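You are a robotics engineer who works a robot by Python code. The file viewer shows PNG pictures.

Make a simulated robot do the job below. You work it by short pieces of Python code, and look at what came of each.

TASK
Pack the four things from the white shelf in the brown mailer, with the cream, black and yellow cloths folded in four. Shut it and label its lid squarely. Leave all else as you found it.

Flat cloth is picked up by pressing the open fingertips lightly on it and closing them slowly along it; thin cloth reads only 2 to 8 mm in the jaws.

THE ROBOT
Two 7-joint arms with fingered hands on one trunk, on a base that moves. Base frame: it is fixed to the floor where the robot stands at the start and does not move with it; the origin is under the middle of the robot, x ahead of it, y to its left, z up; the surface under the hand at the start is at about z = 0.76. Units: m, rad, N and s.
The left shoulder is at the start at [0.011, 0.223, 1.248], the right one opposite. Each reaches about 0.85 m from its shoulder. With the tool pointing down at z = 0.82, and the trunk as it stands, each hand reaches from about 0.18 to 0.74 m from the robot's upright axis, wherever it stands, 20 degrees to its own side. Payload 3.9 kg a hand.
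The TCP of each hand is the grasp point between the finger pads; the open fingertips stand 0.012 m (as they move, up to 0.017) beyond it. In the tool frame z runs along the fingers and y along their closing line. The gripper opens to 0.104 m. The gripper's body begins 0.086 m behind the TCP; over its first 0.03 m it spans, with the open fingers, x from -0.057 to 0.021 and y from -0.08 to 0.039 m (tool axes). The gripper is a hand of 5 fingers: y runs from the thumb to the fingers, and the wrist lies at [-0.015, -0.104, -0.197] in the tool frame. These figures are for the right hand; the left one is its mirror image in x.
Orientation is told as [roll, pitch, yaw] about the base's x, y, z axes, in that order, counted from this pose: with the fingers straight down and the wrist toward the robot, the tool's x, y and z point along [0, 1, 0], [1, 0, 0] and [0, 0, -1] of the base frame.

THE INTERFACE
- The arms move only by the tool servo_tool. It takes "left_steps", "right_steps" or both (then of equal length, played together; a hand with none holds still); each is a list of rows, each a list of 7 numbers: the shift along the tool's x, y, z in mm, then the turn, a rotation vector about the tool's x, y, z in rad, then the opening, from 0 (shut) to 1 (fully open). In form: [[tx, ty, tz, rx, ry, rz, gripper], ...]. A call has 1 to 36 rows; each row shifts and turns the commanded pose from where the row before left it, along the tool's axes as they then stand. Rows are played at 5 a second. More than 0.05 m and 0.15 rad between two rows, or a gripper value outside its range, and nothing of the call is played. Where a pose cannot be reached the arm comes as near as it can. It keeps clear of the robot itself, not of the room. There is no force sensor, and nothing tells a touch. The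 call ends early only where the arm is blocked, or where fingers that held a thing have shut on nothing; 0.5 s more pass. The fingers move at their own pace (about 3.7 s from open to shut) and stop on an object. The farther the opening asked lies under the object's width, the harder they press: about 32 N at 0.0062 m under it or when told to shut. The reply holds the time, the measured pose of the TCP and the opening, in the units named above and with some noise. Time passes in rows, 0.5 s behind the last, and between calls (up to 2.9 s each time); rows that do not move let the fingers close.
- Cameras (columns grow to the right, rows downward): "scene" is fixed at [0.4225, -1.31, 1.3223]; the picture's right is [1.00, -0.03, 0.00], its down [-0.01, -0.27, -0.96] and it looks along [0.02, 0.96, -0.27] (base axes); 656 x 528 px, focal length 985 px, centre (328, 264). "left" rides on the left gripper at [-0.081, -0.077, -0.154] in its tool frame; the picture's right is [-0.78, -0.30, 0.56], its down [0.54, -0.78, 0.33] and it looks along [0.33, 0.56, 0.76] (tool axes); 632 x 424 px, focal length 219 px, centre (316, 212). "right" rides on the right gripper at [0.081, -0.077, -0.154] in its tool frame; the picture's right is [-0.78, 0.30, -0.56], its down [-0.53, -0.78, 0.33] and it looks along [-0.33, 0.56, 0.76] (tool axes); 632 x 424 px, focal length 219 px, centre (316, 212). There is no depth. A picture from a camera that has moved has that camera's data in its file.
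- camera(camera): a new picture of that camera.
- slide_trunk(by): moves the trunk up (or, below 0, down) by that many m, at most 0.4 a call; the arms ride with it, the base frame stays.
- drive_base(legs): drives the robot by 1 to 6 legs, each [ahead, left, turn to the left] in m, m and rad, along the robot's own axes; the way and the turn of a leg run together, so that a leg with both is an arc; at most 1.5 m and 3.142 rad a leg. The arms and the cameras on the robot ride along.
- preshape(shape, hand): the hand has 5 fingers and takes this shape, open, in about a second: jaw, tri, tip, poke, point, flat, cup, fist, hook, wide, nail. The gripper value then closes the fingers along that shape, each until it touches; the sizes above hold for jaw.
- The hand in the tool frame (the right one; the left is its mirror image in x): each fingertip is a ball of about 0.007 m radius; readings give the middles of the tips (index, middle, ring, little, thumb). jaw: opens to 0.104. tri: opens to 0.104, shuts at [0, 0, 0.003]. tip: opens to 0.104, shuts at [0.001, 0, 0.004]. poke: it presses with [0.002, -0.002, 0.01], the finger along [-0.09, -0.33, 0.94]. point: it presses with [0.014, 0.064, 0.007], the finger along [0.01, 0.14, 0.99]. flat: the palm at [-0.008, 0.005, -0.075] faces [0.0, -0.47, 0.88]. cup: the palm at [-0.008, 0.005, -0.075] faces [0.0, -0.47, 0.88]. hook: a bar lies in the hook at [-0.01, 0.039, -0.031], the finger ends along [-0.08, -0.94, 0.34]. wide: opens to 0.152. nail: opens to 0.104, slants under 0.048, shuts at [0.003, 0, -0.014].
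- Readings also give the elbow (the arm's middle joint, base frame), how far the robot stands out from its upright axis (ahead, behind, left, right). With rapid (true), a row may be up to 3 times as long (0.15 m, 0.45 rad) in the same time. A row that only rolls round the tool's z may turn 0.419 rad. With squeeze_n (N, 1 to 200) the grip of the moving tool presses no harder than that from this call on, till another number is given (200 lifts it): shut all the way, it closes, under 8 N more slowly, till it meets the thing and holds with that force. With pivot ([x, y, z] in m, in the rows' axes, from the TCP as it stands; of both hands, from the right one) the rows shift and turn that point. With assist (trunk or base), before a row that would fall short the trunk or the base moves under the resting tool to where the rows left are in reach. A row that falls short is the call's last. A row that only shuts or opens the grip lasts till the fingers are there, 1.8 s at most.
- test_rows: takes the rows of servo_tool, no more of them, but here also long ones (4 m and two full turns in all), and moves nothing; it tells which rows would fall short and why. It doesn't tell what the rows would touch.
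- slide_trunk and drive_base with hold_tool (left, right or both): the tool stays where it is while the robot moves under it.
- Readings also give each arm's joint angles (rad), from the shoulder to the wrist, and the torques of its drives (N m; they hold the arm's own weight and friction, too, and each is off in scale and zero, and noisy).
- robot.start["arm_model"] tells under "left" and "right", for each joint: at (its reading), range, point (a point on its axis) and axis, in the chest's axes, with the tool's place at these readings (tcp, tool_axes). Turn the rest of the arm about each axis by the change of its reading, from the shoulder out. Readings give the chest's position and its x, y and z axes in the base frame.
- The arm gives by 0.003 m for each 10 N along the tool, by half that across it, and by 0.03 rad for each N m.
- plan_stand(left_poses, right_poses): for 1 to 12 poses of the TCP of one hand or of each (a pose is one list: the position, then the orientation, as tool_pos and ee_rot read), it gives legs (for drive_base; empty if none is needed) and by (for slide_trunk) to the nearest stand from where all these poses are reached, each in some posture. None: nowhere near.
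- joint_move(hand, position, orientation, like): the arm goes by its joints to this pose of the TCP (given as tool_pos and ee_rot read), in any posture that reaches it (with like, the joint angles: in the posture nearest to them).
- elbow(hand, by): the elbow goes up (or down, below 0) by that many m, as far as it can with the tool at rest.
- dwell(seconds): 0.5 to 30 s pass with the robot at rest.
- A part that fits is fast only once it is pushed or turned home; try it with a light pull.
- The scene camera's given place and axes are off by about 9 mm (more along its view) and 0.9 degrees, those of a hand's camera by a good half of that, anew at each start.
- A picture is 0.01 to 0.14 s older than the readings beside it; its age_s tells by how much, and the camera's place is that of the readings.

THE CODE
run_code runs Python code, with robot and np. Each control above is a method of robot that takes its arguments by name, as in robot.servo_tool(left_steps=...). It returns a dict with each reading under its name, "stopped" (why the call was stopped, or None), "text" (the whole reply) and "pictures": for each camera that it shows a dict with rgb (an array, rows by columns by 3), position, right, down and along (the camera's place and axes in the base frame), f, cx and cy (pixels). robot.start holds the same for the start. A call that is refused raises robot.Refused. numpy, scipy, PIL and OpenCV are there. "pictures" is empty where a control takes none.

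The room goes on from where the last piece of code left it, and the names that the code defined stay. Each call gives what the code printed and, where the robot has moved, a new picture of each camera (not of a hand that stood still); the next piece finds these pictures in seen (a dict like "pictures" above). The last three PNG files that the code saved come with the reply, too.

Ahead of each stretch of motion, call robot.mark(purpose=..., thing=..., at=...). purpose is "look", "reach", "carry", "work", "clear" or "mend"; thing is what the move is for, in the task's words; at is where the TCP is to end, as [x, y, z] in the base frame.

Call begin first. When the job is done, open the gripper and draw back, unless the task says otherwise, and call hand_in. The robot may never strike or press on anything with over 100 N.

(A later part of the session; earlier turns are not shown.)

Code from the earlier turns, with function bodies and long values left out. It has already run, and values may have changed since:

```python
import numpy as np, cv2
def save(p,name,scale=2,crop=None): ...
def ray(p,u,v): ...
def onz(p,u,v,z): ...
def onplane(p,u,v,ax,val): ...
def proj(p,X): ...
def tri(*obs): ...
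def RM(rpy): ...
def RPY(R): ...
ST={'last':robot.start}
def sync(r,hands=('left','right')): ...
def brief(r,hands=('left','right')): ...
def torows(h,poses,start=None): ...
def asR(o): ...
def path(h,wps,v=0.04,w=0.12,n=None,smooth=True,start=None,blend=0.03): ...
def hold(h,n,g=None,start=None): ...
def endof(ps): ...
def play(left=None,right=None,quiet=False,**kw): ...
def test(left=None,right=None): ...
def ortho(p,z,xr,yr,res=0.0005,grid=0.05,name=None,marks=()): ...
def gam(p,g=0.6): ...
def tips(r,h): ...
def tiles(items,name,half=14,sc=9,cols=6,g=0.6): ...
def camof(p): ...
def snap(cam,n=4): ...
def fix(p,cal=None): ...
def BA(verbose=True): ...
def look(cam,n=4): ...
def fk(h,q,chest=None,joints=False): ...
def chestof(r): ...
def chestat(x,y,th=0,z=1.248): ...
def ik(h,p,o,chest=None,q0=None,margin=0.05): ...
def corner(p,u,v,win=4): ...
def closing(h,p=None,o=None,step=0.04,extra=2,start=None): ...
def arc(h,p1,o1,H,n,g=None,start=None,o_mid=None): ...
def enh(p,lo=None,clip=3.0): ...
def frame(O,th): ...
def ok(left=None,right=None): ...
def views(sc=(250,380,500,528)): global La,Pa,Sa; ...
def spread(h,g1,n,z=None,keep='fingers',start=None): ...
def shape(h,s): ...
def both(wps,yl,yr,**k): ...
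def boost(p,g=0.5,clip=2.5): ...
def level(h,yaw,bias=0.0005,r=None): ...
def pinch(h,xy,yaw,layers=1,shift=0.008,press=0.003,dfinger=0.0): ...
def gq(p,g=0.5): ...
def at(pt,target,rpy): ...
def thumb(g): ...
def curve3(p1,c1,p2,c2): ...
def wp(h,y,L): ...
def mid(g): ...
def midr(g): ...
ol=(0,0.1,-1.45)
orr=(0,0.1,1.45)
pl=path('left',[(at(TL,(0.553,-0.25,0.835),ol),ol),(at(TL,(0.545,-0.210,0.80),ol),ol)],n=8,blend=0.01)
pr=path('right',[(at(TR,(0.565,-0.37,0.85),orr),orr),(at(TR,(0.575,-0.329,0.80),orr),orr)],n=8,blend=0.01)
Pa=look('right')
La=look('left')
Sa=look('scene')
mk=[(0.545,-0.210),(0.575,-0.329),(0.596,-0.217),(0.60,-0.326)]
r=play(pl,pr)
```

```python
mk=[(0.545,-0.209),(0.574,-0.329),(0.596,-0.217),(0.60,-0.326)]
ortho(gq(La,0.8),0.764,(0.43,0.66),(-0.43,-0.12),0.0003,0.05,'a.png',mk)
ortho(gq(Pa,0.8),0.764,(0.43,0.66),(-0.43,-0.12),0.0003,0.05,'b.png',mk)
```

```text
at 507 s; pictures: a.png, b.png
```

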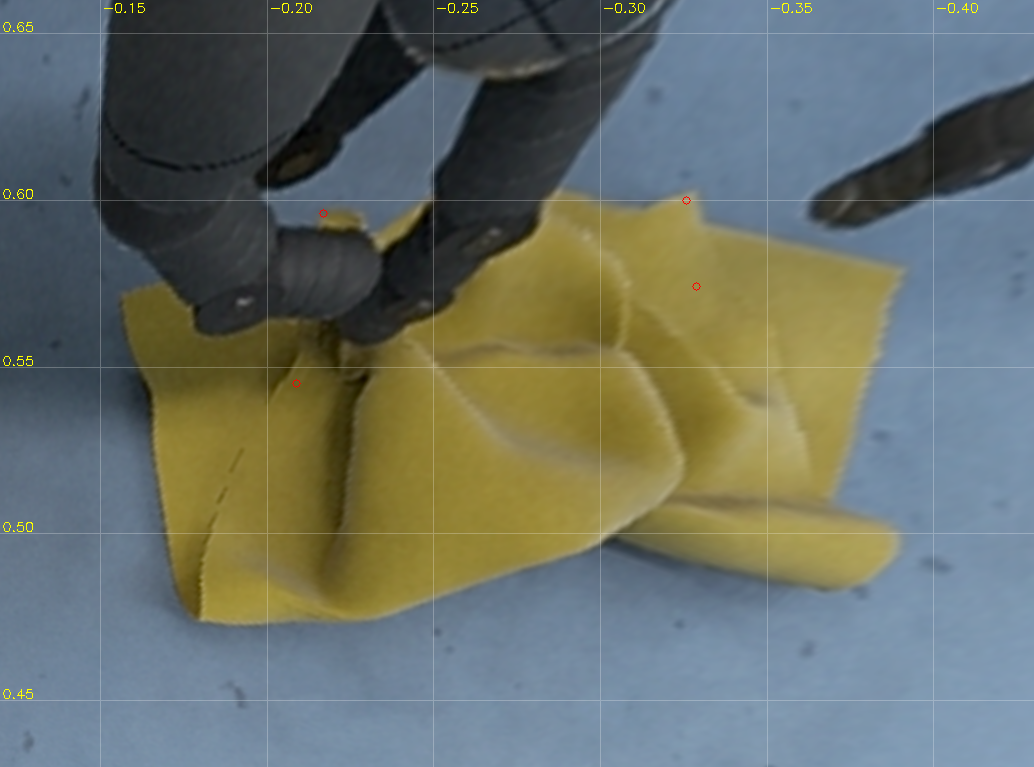

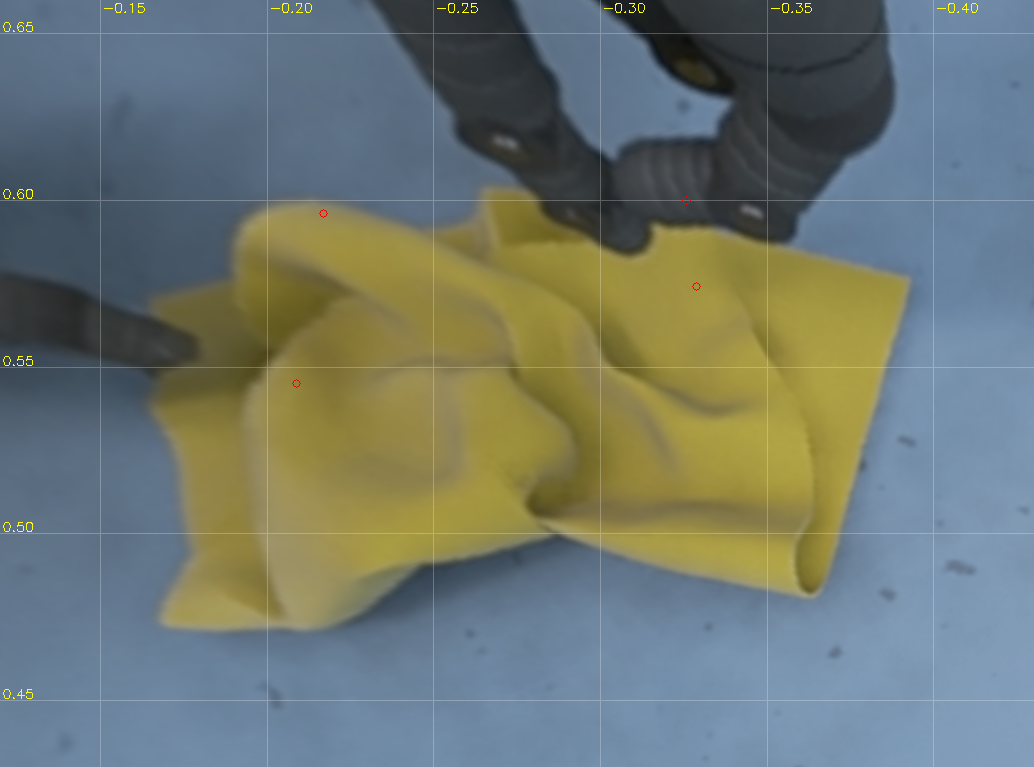

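```python
TL=np.array(ST['last']['left_fingertips'][0]);TR=np.array(ST['last']['right_fingertips'][0])
zl=0.7675
pl=path('left',[(at(TL,(0.545,-0.213,0.776),ol),),(at(TL,(0.545,-0.213,zl),ol),)],n=4,blend=0)
pr=path('right',[(at(TR,(0.574,-0.324,0.776),orr),),(at(TR,(0.574,-0.324,zl),orr),)],n=4,blend=0)
pl+=path('left',[(at(TL,(0.532,-0.172,zl),ol),)],n=7,blend=0,start=endof(pl))
pr+=path('right',[(at(TR,(0.560,-0.374,zl),orr),)],n=7,blend=0,start=endof(pr))
if ok(pl,pr):
    robot.mark(purpose='mend',thing='yellow cloth',at=list(pl[-1][0]))
    r=play(pl,pr)
    print(tips(r,'left')[0],tips(r,'right')[0])
    views((300,400,500,528))
```

```text
t=509.6 stopped=None base=[0.127, -0.1579, 0.008]
 left [0.5396, -0.1083, 0.7739] [0.0, 0.1, -1.454] w=0.0960 err(mm)=[ 0.4 -0.   0. ] elbow=[0.404, 0.206, 1.124]
 right [0.5662, -0.4376, 0.7742] [0.0, 0.096, 1.449] w=0.0000 err(mm)=[-0.1  0.5  0.7] elbow=[0.322, -0.623, 1.125]
[ 0.5333 -0.1712  0.767 ] [ 0.56   -0.3734  0.7684]
at 510 s; pictures: scene, right, left, a.png, b.png, c.png
```

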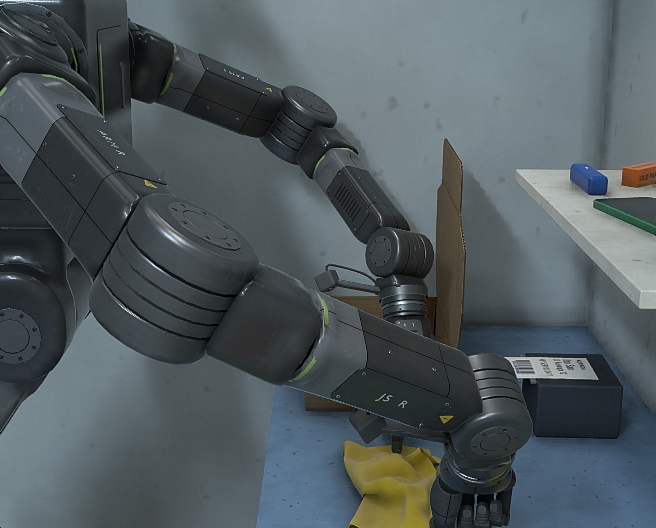

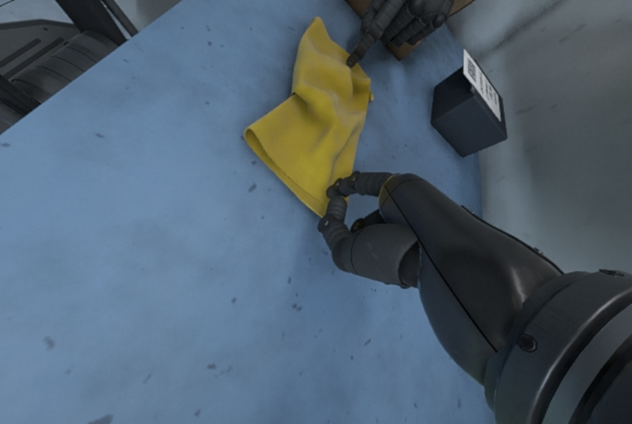

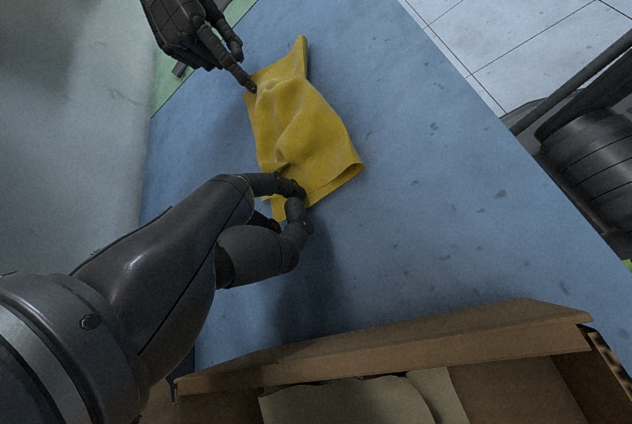

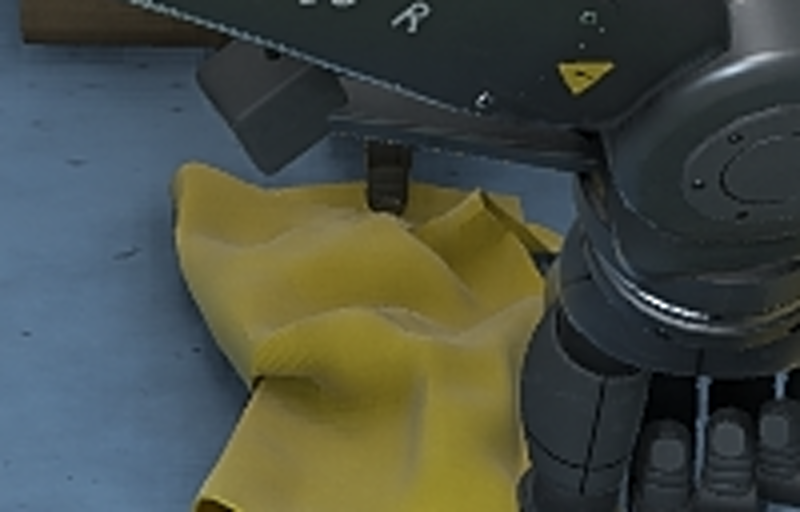

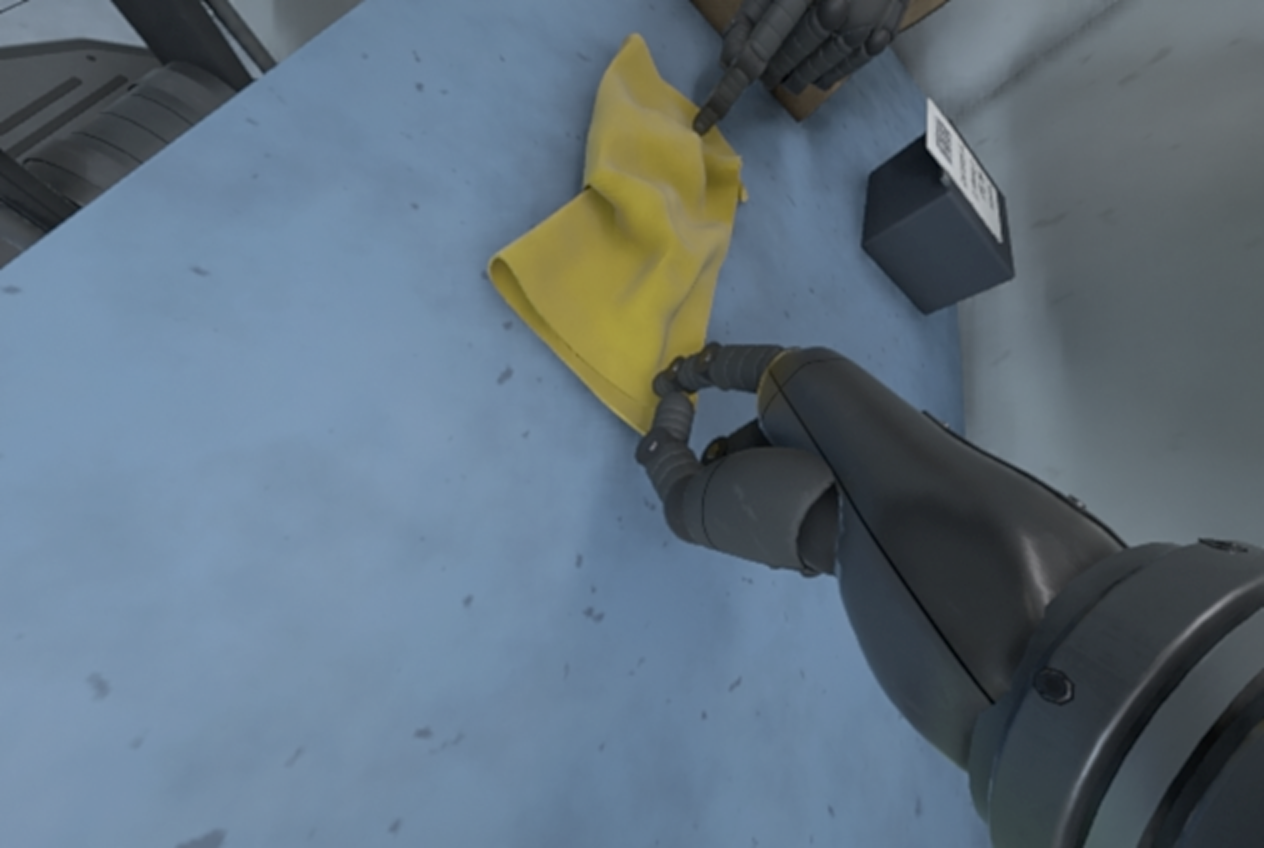

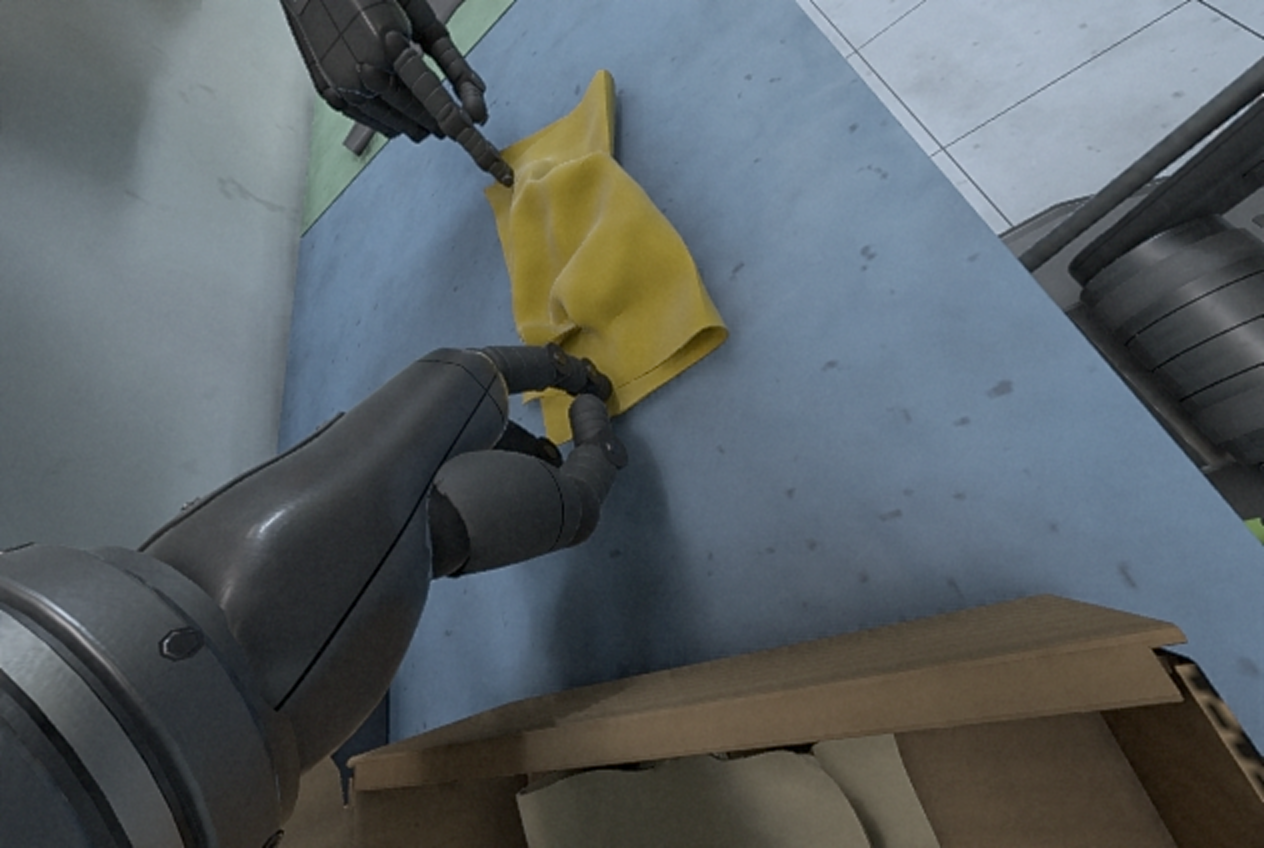

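```python
ortho(gq(La,0.8),0.764,(0.43,0.66),(-0.43,-0.12),0.0003,0.05,'a.png')
ortho(gq(Pa,0.8),0.764,(0.43,0.66),(-0.43,-0.12),0.0003,0.05,'b.png')
```

```text
at 510 s; pictures: a.png, b.png
```

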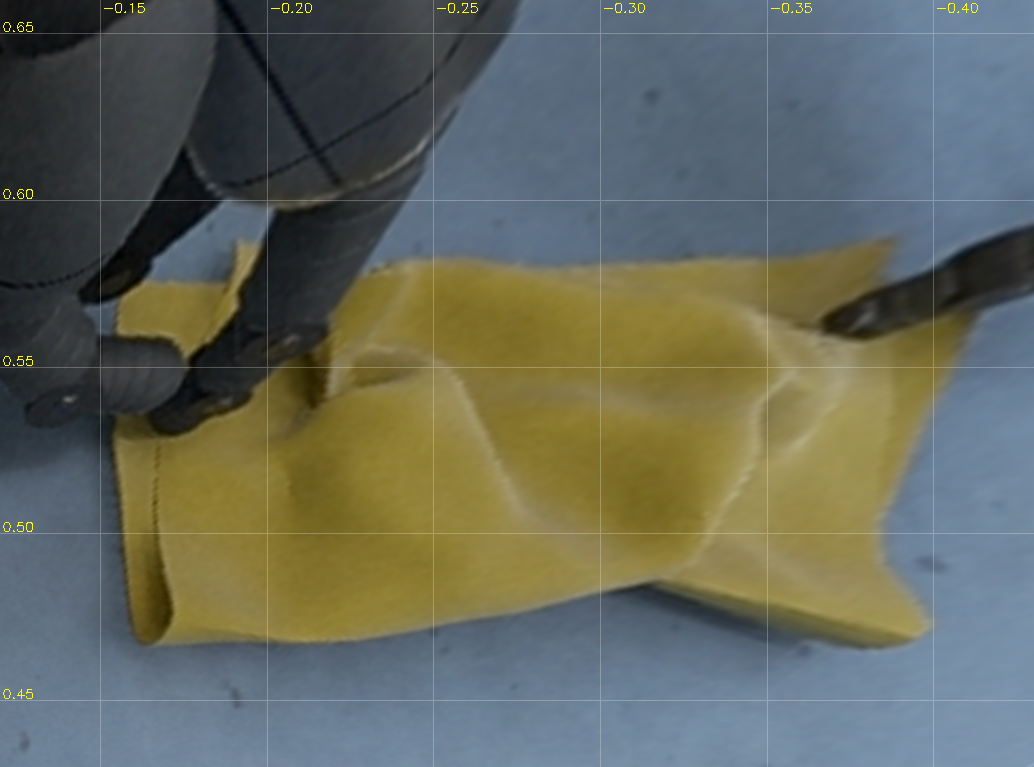

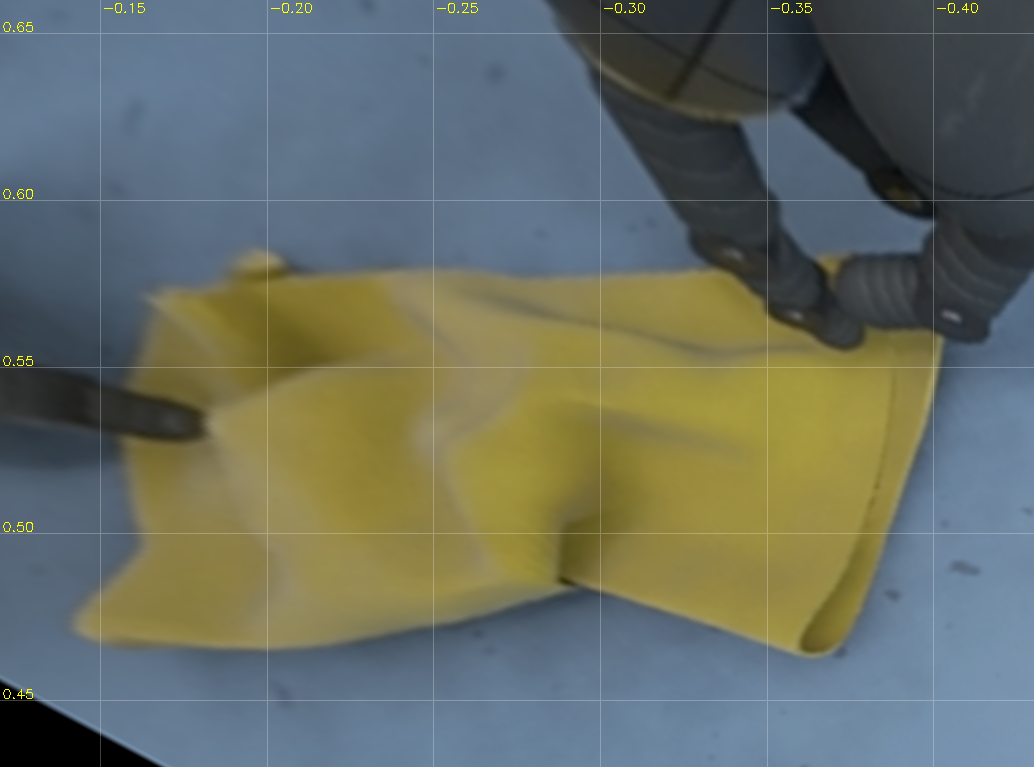

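```python
pl=path('left',[(at(TL,(0.533,-0.161,zl),ol),)],n=3,blend=0)
pr=path('right',[(at(TR,(0.556,-0.386,zl),orr),)],n=3,blend=0)
pl+=hold('left',1,start=endof(pl)); pr+=hold('right',1,start=endof(pr))
pl+=path('left',[(at(TL,(0.533,-0.162,0.80),ol),),((0.548,-0.20,0.85),(0,0,-1.52)),((0.548,-0.275,0.85),(0,0,-1.55))],start=endof(pl))
pr+=path('right',[(at(TR,(0.556,-0.387,0.80),orr),),((0.53,-0.49,0.87),(0,0,1.1))],start=endof(pr),n=len(pl)-4)
for g in [0,0.1,0.2,0.3,0.4,0.5,0.6,0.7,0.8,1]: print(g,np.round(mid(g),4))
if ok(pl,pr):
    robot.mark(purpose='mend',thing='yellow cloth',at=[0.548,-0.275,0.85])
    r=play(pl,pr)
    views((300,400,500,528))
    ortho(gq(La,0.8),0.764,(0.43,0.66),(-0.43,-0.12),0.0003,0.05,'b.png')
    ortho(gq(Pa,0.8),0.764,(0.43,0.66),(-0.43,-0.12),0.0003,0.05,'c.png')
```

```text
0 [0.011 0.007 0.004]
0.1 [0.011  0.0122 0.004 ]
0.2 [0.011  0.0174 0.004 ]
0.3 [0.011  0.0226 0.004 ]
0.4 [0.011  0.0278 0.004 ]
0.5 [0.011 0.033 0.004]
0.6 [0.011  0.0382 0.004 ]
0.7 [0.011  0.0434 0.004 ]
0.8 [0.011  0.0486 0.004 ]
1 [0.011 0.059 0.004]
t=512.4 stopped=None base=[0.127, -0.1579, 0.008]
 left [0.5488, -0.2746, 0.8494] [0.002, 0.002, -1.548] w=0.0960 err(mm)=[ 0.8  0.4 -0.6] elbow=[0.442, 0.097, 1.137]
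 right [0.5301, -0.4899, 0.8701] [0.002, 0.002, 1.098] w=0.0960 err(mm)=[0.1 0.1 0.1] elbow=[0.236, -0.688, 1.191]
at 512 s; pictures: scene, right, left, a.png, b.png, c.png
```

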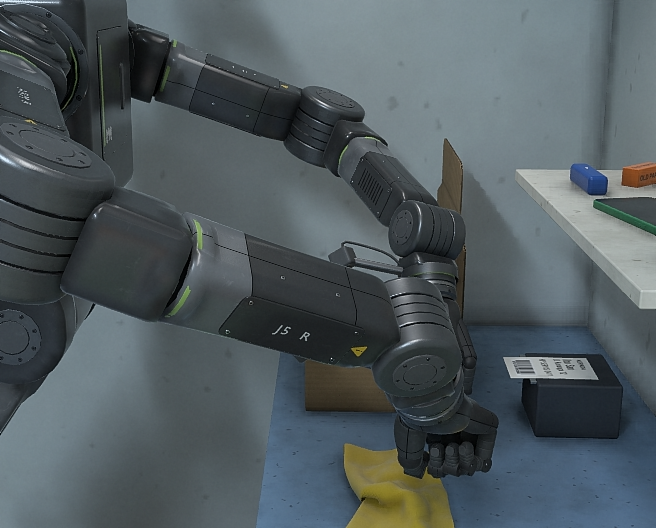

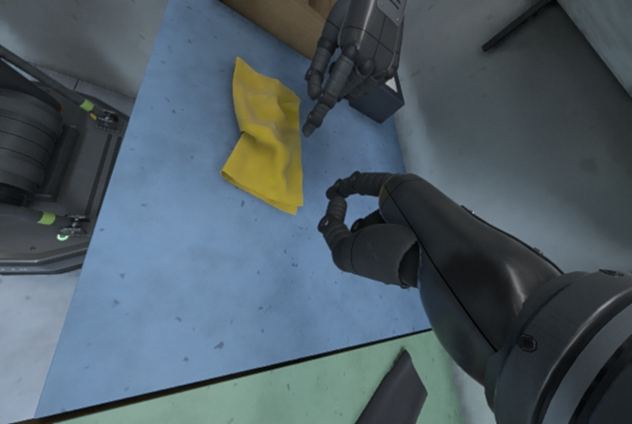

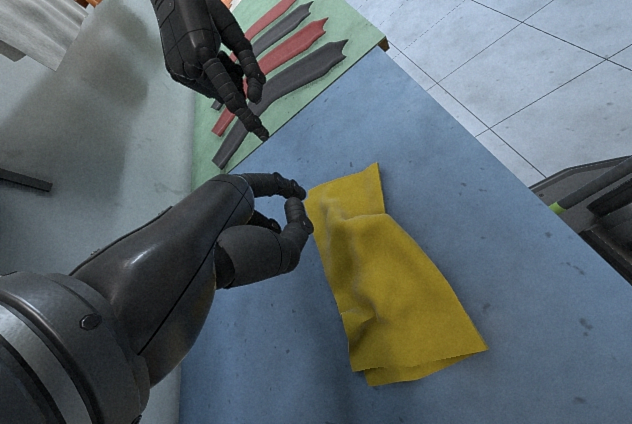

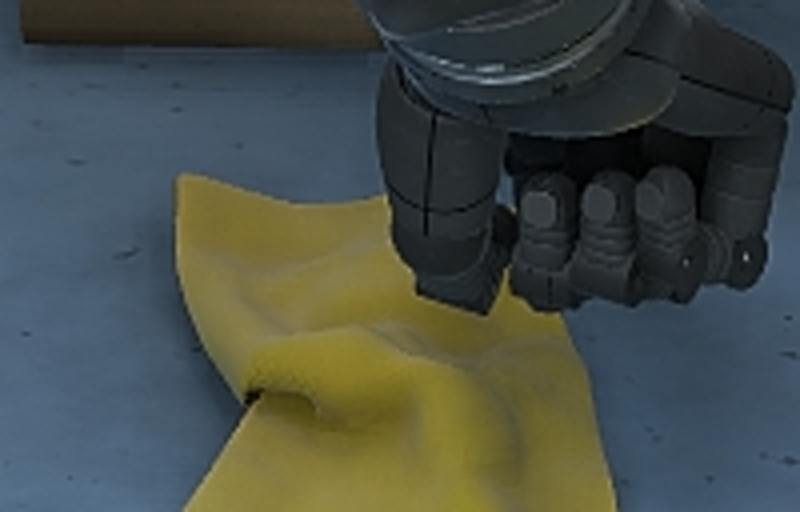

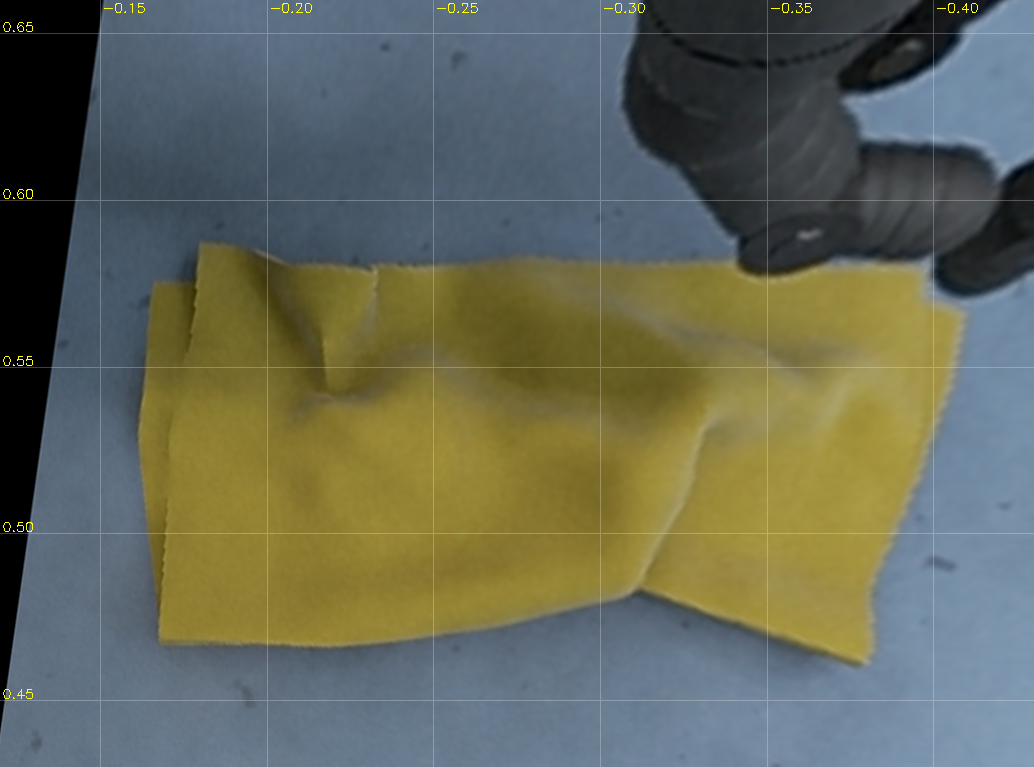

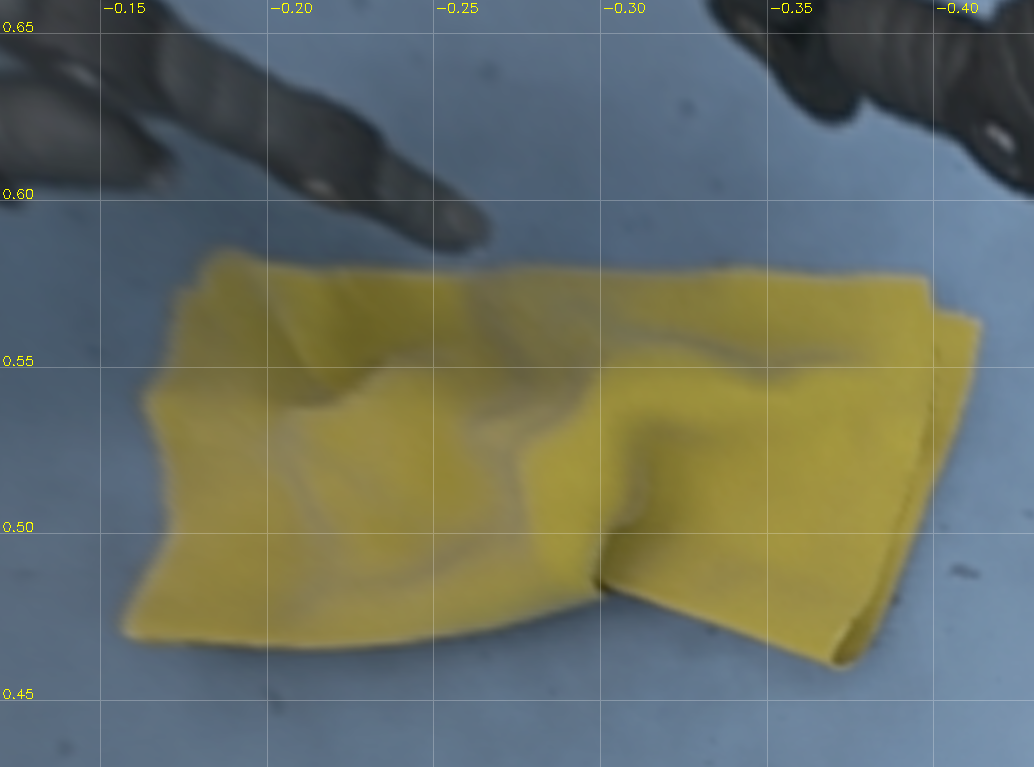

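```python
robot.mark(purpose='reach',thing='yellow cloth',at=[0.545,-0.288,0.785])
r=shape('left','jaw')
pl=path('left',[((0.545,-0.288,0.802),(0,0,-1.58),0.64)],n=7)
pl+=hold('left',1,start=endof(pl))
r=play(pl)
print(r['left_fingertips']); print(tips(r,'left'))
views((300,400,500,528))
mk=[t[:2] for t in tips(r,'left')]
ortho(gq(La,0.8),0.764,(0.43,0.66),(-0.43,-0.12),0.0003,0.05,'c.png',mk)
```

```text
left jaw None 0.093 [[-0.0057, 0.0588, 0.0038], [0.0107, 0.051, 0.0047], [0.0284, 0.051, 0.0025], [0.0442, 0.044, -0.0138], [-0.0003, -0.0575, 0.0017]]
t=515.7 stopped=None base=[0.127, -0.1579, 0.008]
 left [0.5449, -0.2875, 0.8013] [-0.003, 0.005, -1.578] w=0.0668 err(mm)=[-0.1  0.5 -0.7] elbow=[0.432, 0.071, 1.107]
[[-0.0062, 0.0398, 0.0044], [0.0103, 0.0408, 0.0042], [0.0276, 0.0404, -0.0005], [0.0426, 0.0422, -0.0118], [0.0001, -0.0409, 0.0028]]
[[ 0.5384 -0.3272  0.7967]
 [ 0.5549 -0.3284  0.7969]
 [ 0.5722 -0.3281  0.8015]
 [ 0.5872 -0.3301  0.8128]
 [ 0.5453 -0.2466  0.7987]]
at 516 s; pictures: scene, left, a.png, b.png, c.png
```

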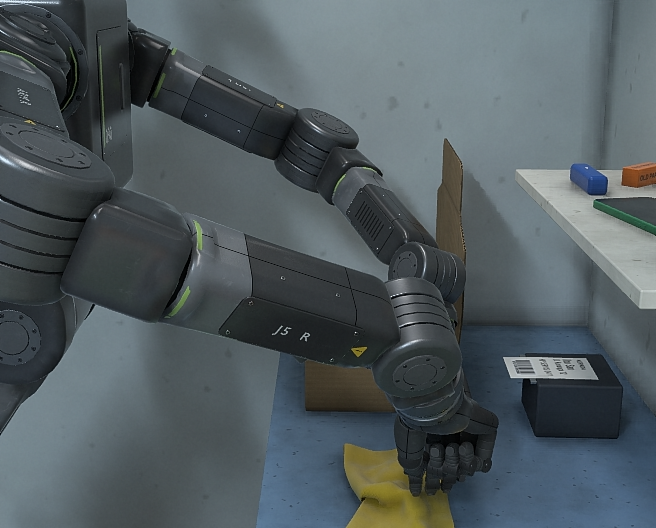

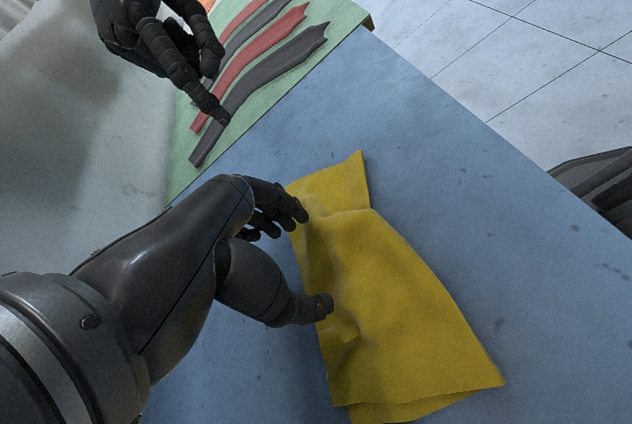

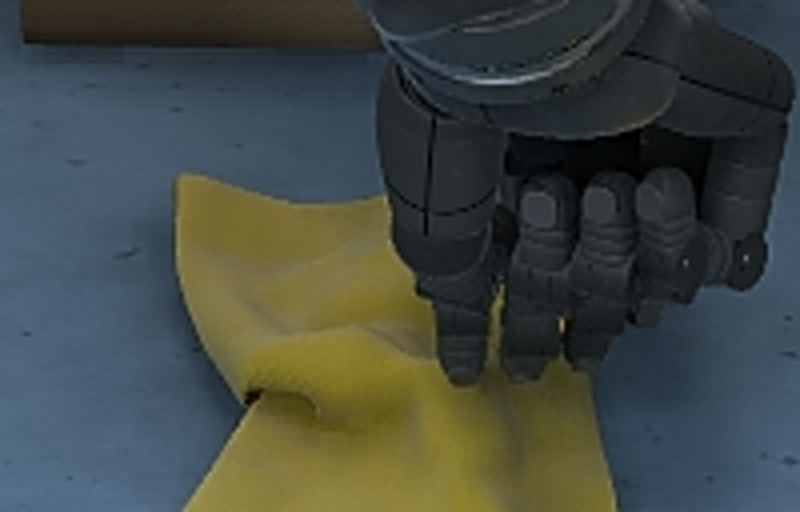

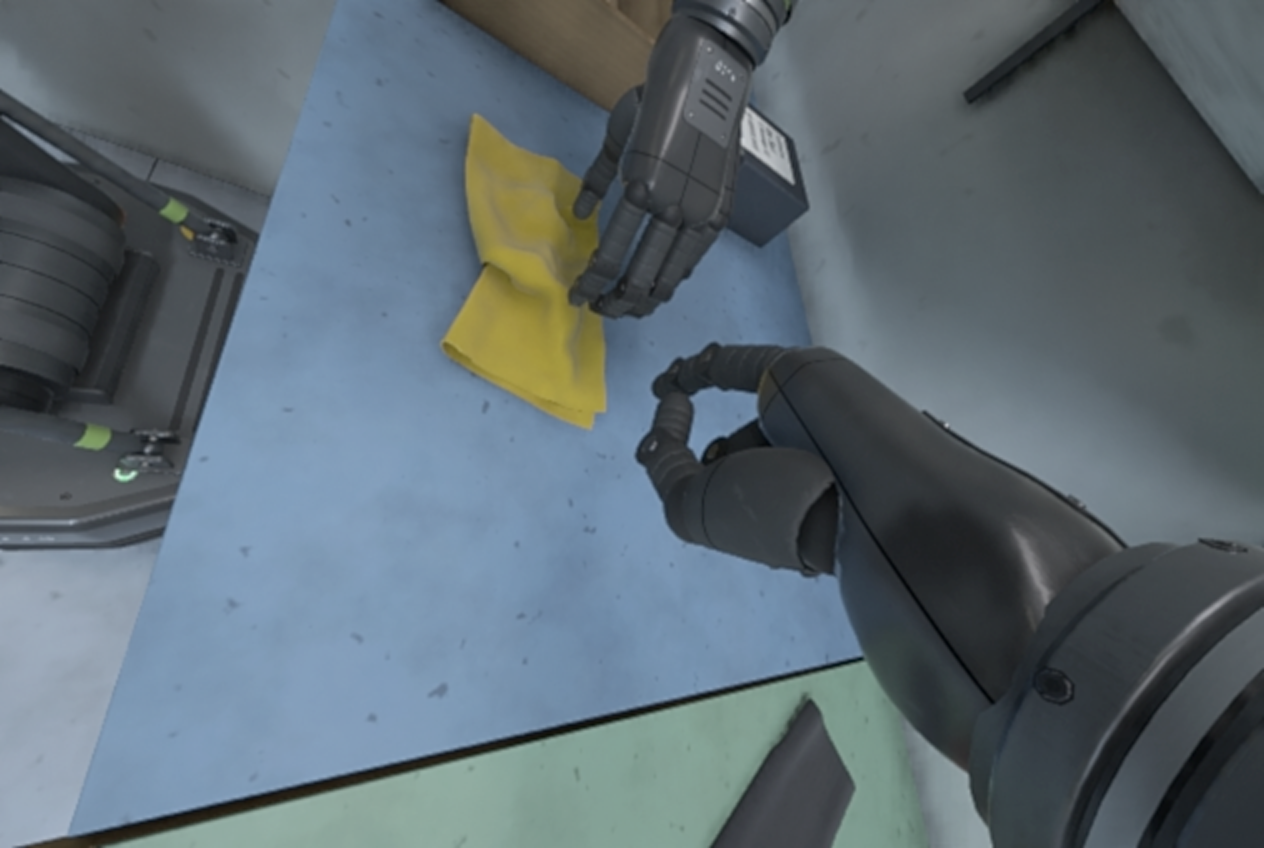

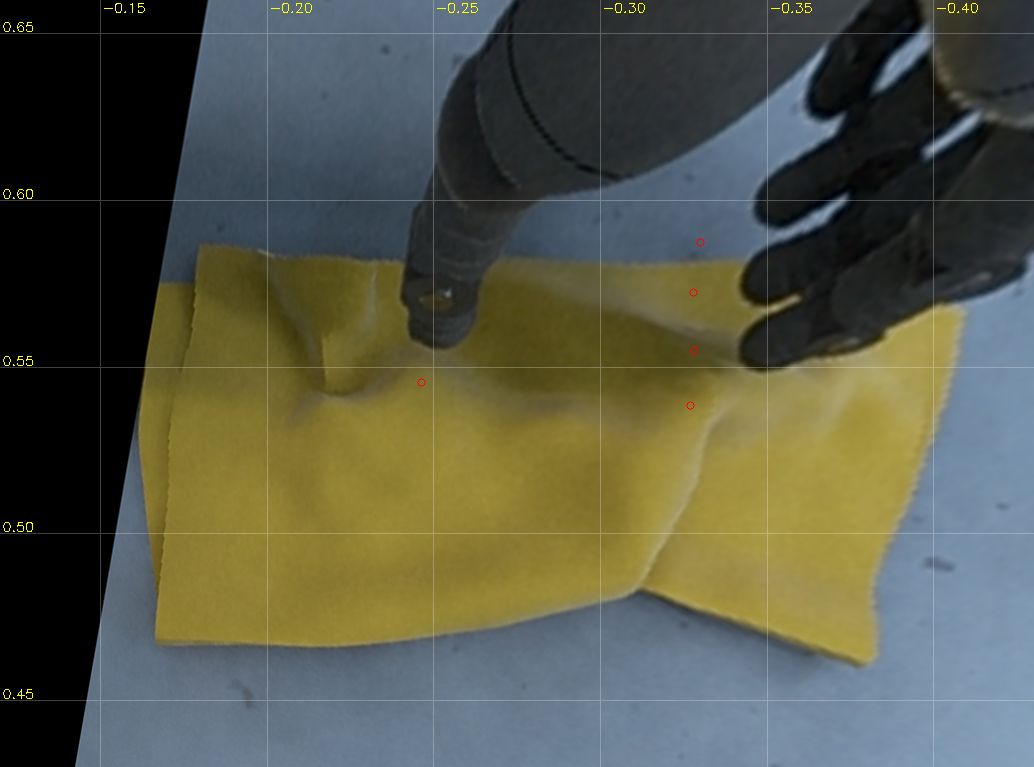

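```python
ps=pinch('left',(0.544,-0.2875),-1.58,layers=2,shift=0.006,press=0.004)
print(len(ps),[round(p[2],2) for p in ps])
k=[i for i,p in enumerate(ps) if p[2]<0.25][0]
robot.mark(purpose='reach',thing='yellow cloth',at=list(ps[-1][0]))
r=play(ps[:k]); rest=ps[k:]
print(r['left_fingertips']); print(tips(r,'left'))
views((300,400,500,528))
ortho(gq(La,0.8),0.764,(0.43,0.66),(-0.43,-0.12),0.0003,0.05,'c.png')
```

```text
left pitch -0.026 z 0.7690
21 [0.64, 0.64, 0.64, 0.6, 0.56, 0.52, 0.48, 0.44, 0.4, 0.36, 0.32, 0.28, 0.24, 0.2, 0.16, 0.12, 0.08, 0.04, 0.0, 0.0, 0.0]
t=521.7 stopped=None base=[0.127, -0.158, 0.008]
 left [0.5441, -0.2934, 0.7734] [0.004, -0.024, -1.578] w=0.0296 err(mm)=[ 0.1 -2.5  4.4] elbow=[0.42, 0.061, 1.085]
[[-0.0059, 0.0225, 0.0045], [0.0115, 0.02, 0.004], [0.0268, 0.0211, 0.0004], [0.0428, 0.0234, -0.0115], [0.0003, -0.0235, 0.0029]]
[[ 0.5381 -0.316   0.7694]
 [ 0.5555 -0.3136  0.7699]
 [ 0.5707 -0.3147  0.7736]
 [ 0.5867 -0.3168  0.7856]
 [ 0.5446 -0.27    0.7699]]
at 522 s; pictures: scene, left, a.png, b.png, c.png
```

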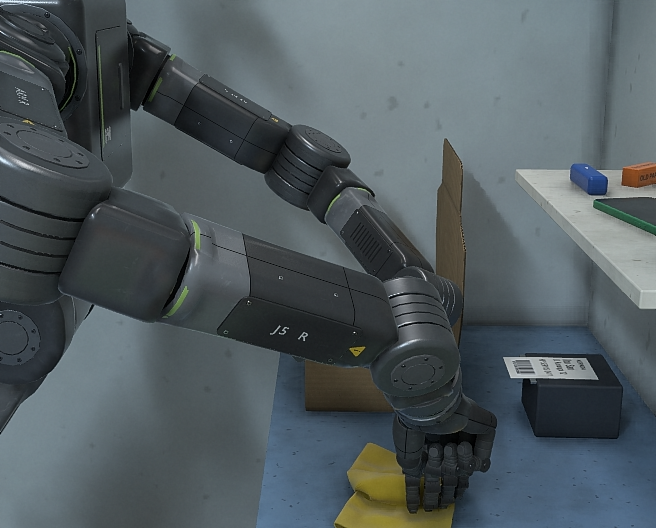

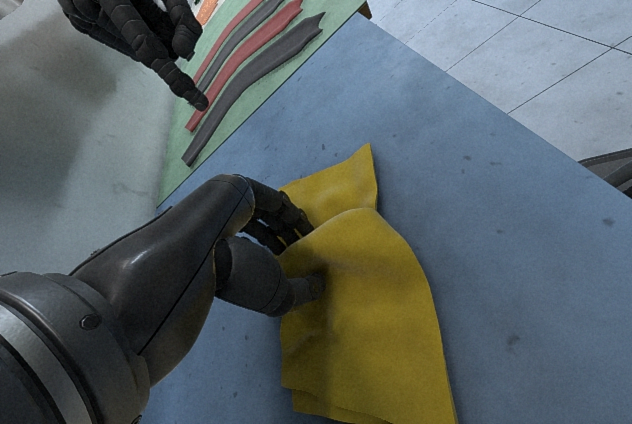

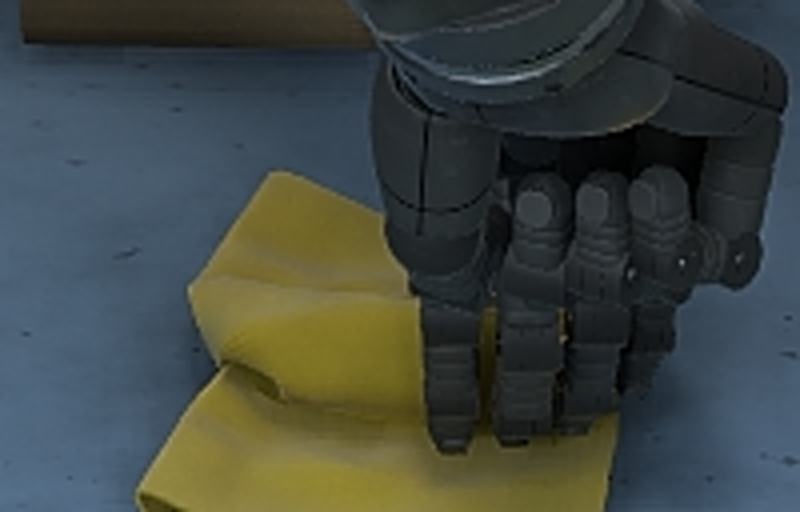

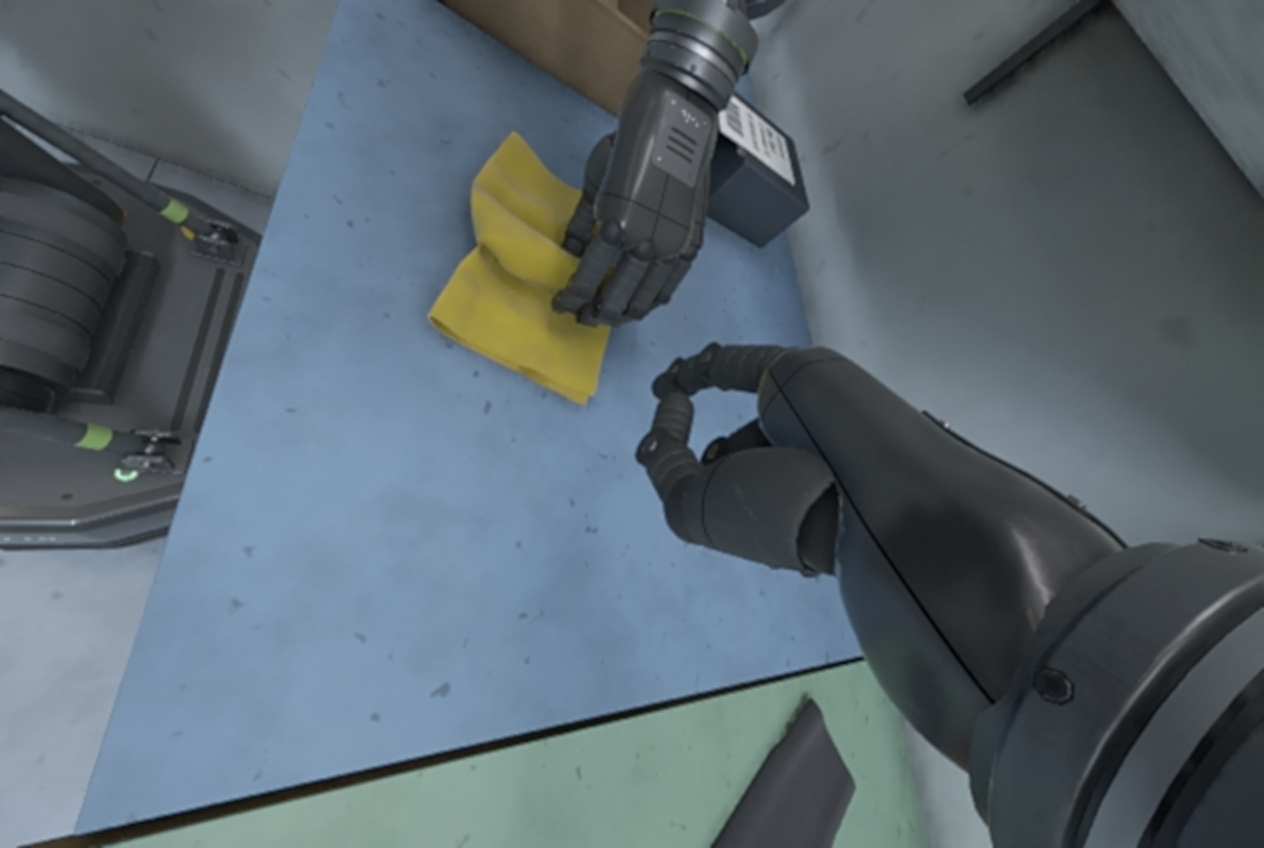

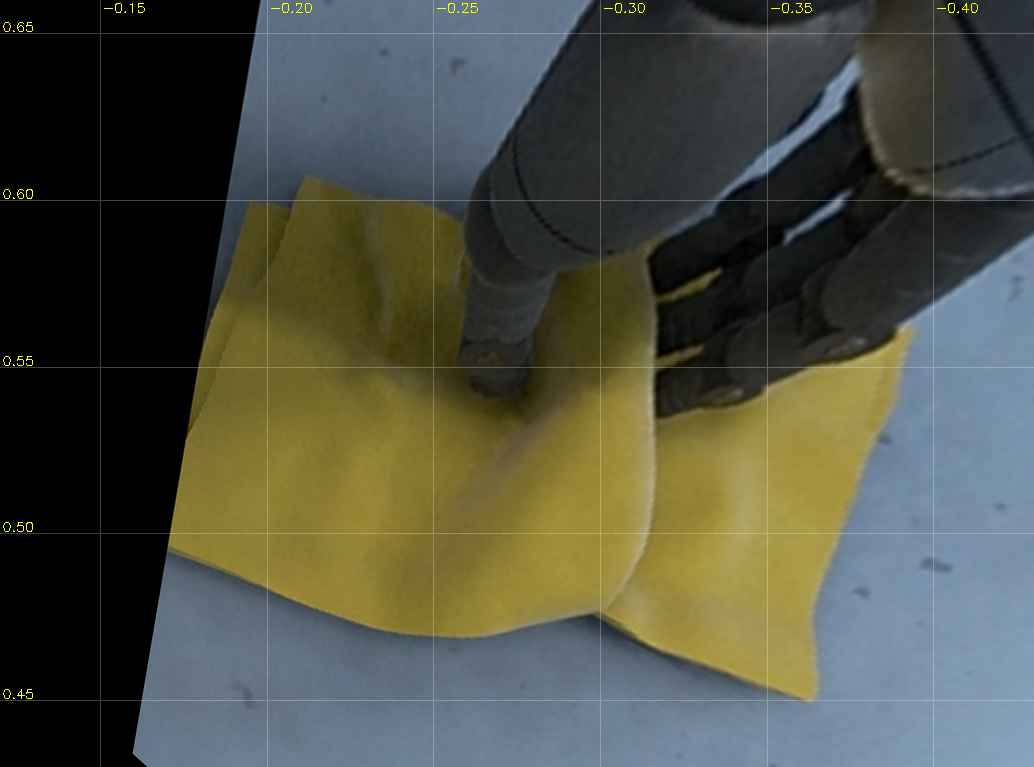

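```python
r=play(rest)
print(r['left_fingertips'])
w0=r['left_gripper_width']
Lb=look('left');Pb=look('right')
ortho(gq(Lb,0.8),0.764,(0.43,0.66),(-0.43,-0.12),0.0003,0.05,'a.png')
ortho(gq(Pb,0.8),0.764,(0.43,0.66),(-0.43,-0.12),0.0003,0.05,'b.png')
```

```text
t=524.0 stopped=None base=[0.127, -0.1579, 0.008]
 left [0.5443, -0.294, 0.7722] [0.002, -0.028, -1.578] w=0.0065 err(mm)=[ 0.4 -0.5  3.2] elbow=[0.419, 0.06, 1.083]
[[-0.0061, 0.0095, 0.004], [0.0101, 0.0099, 0.0025], [0.027, 0.0051, 0.0008], [0.0421, 0.0069, -0.0122], [-0.0013, -0.0034, -0.0006]]
at 524 s; pictures: scene, left, a.png, b.png
```

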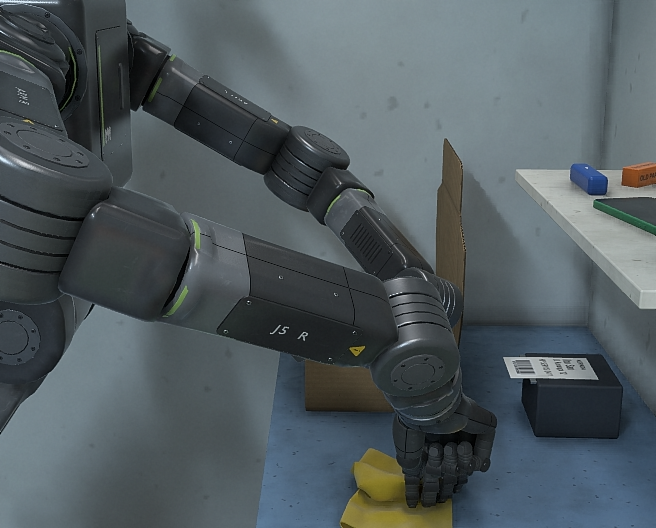

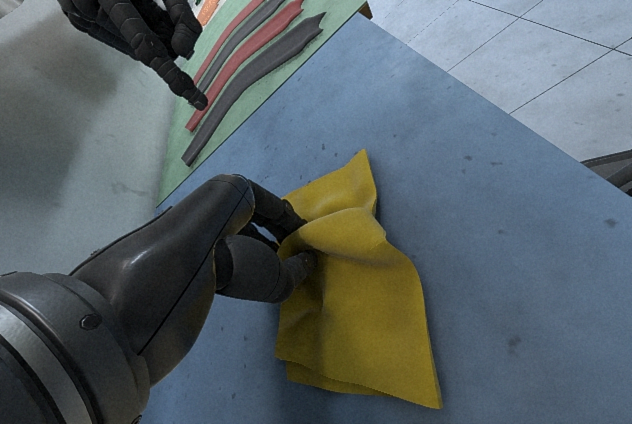

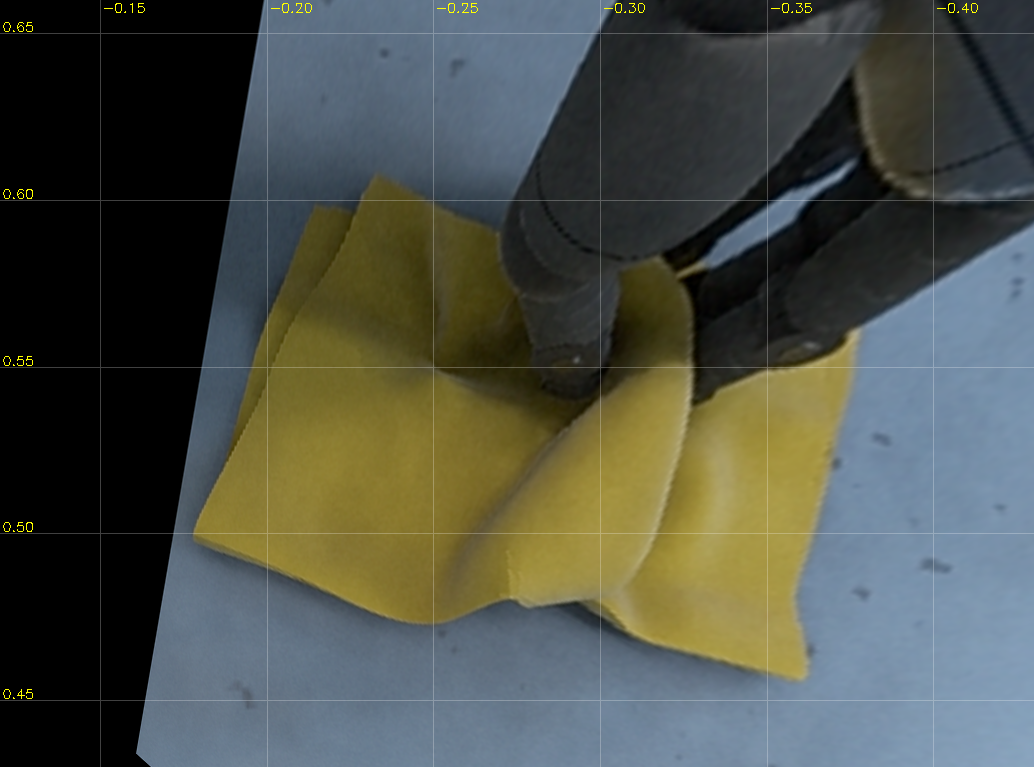

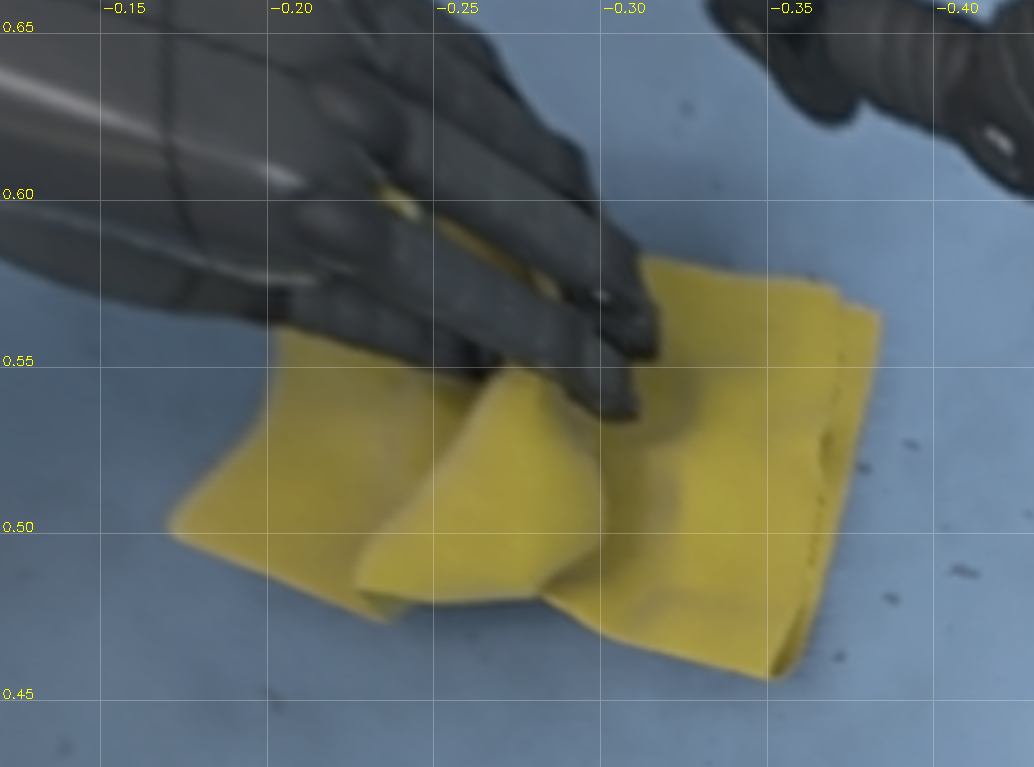

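```python
robot.mark(purpose='work',thing='yellow cloth',at=[0.544,-0.293,0.81])
pl=path('left',[((0.544,-0.293,0.812),)],n=5,blend=0)
r=play(pl); print(r['left_fingertips'])
views((300,400,500,528))
```

```text
t=525.5 stopped=None base=[0.127, -0.1579, 0.008]
 left [0.5442, -0.2932, 0.8116] [0.002, -0.023, -1.578] w=0.0027 err(mm)=[ 0.2 -0.2 -0.4] elbow=[0.433, 0.074, 1.11]
[[-0.0067, 0.0096, 0.0049], [0.0098, 0.0097, 0.0038], [0.028, 0.0031, 0.0014], [0.0434, 0.0049, -0.0126], [-0.0023, -0.0041, 0.0002]]
at 526 s; pictures: scene, left, a.png, b.png, c.png
```

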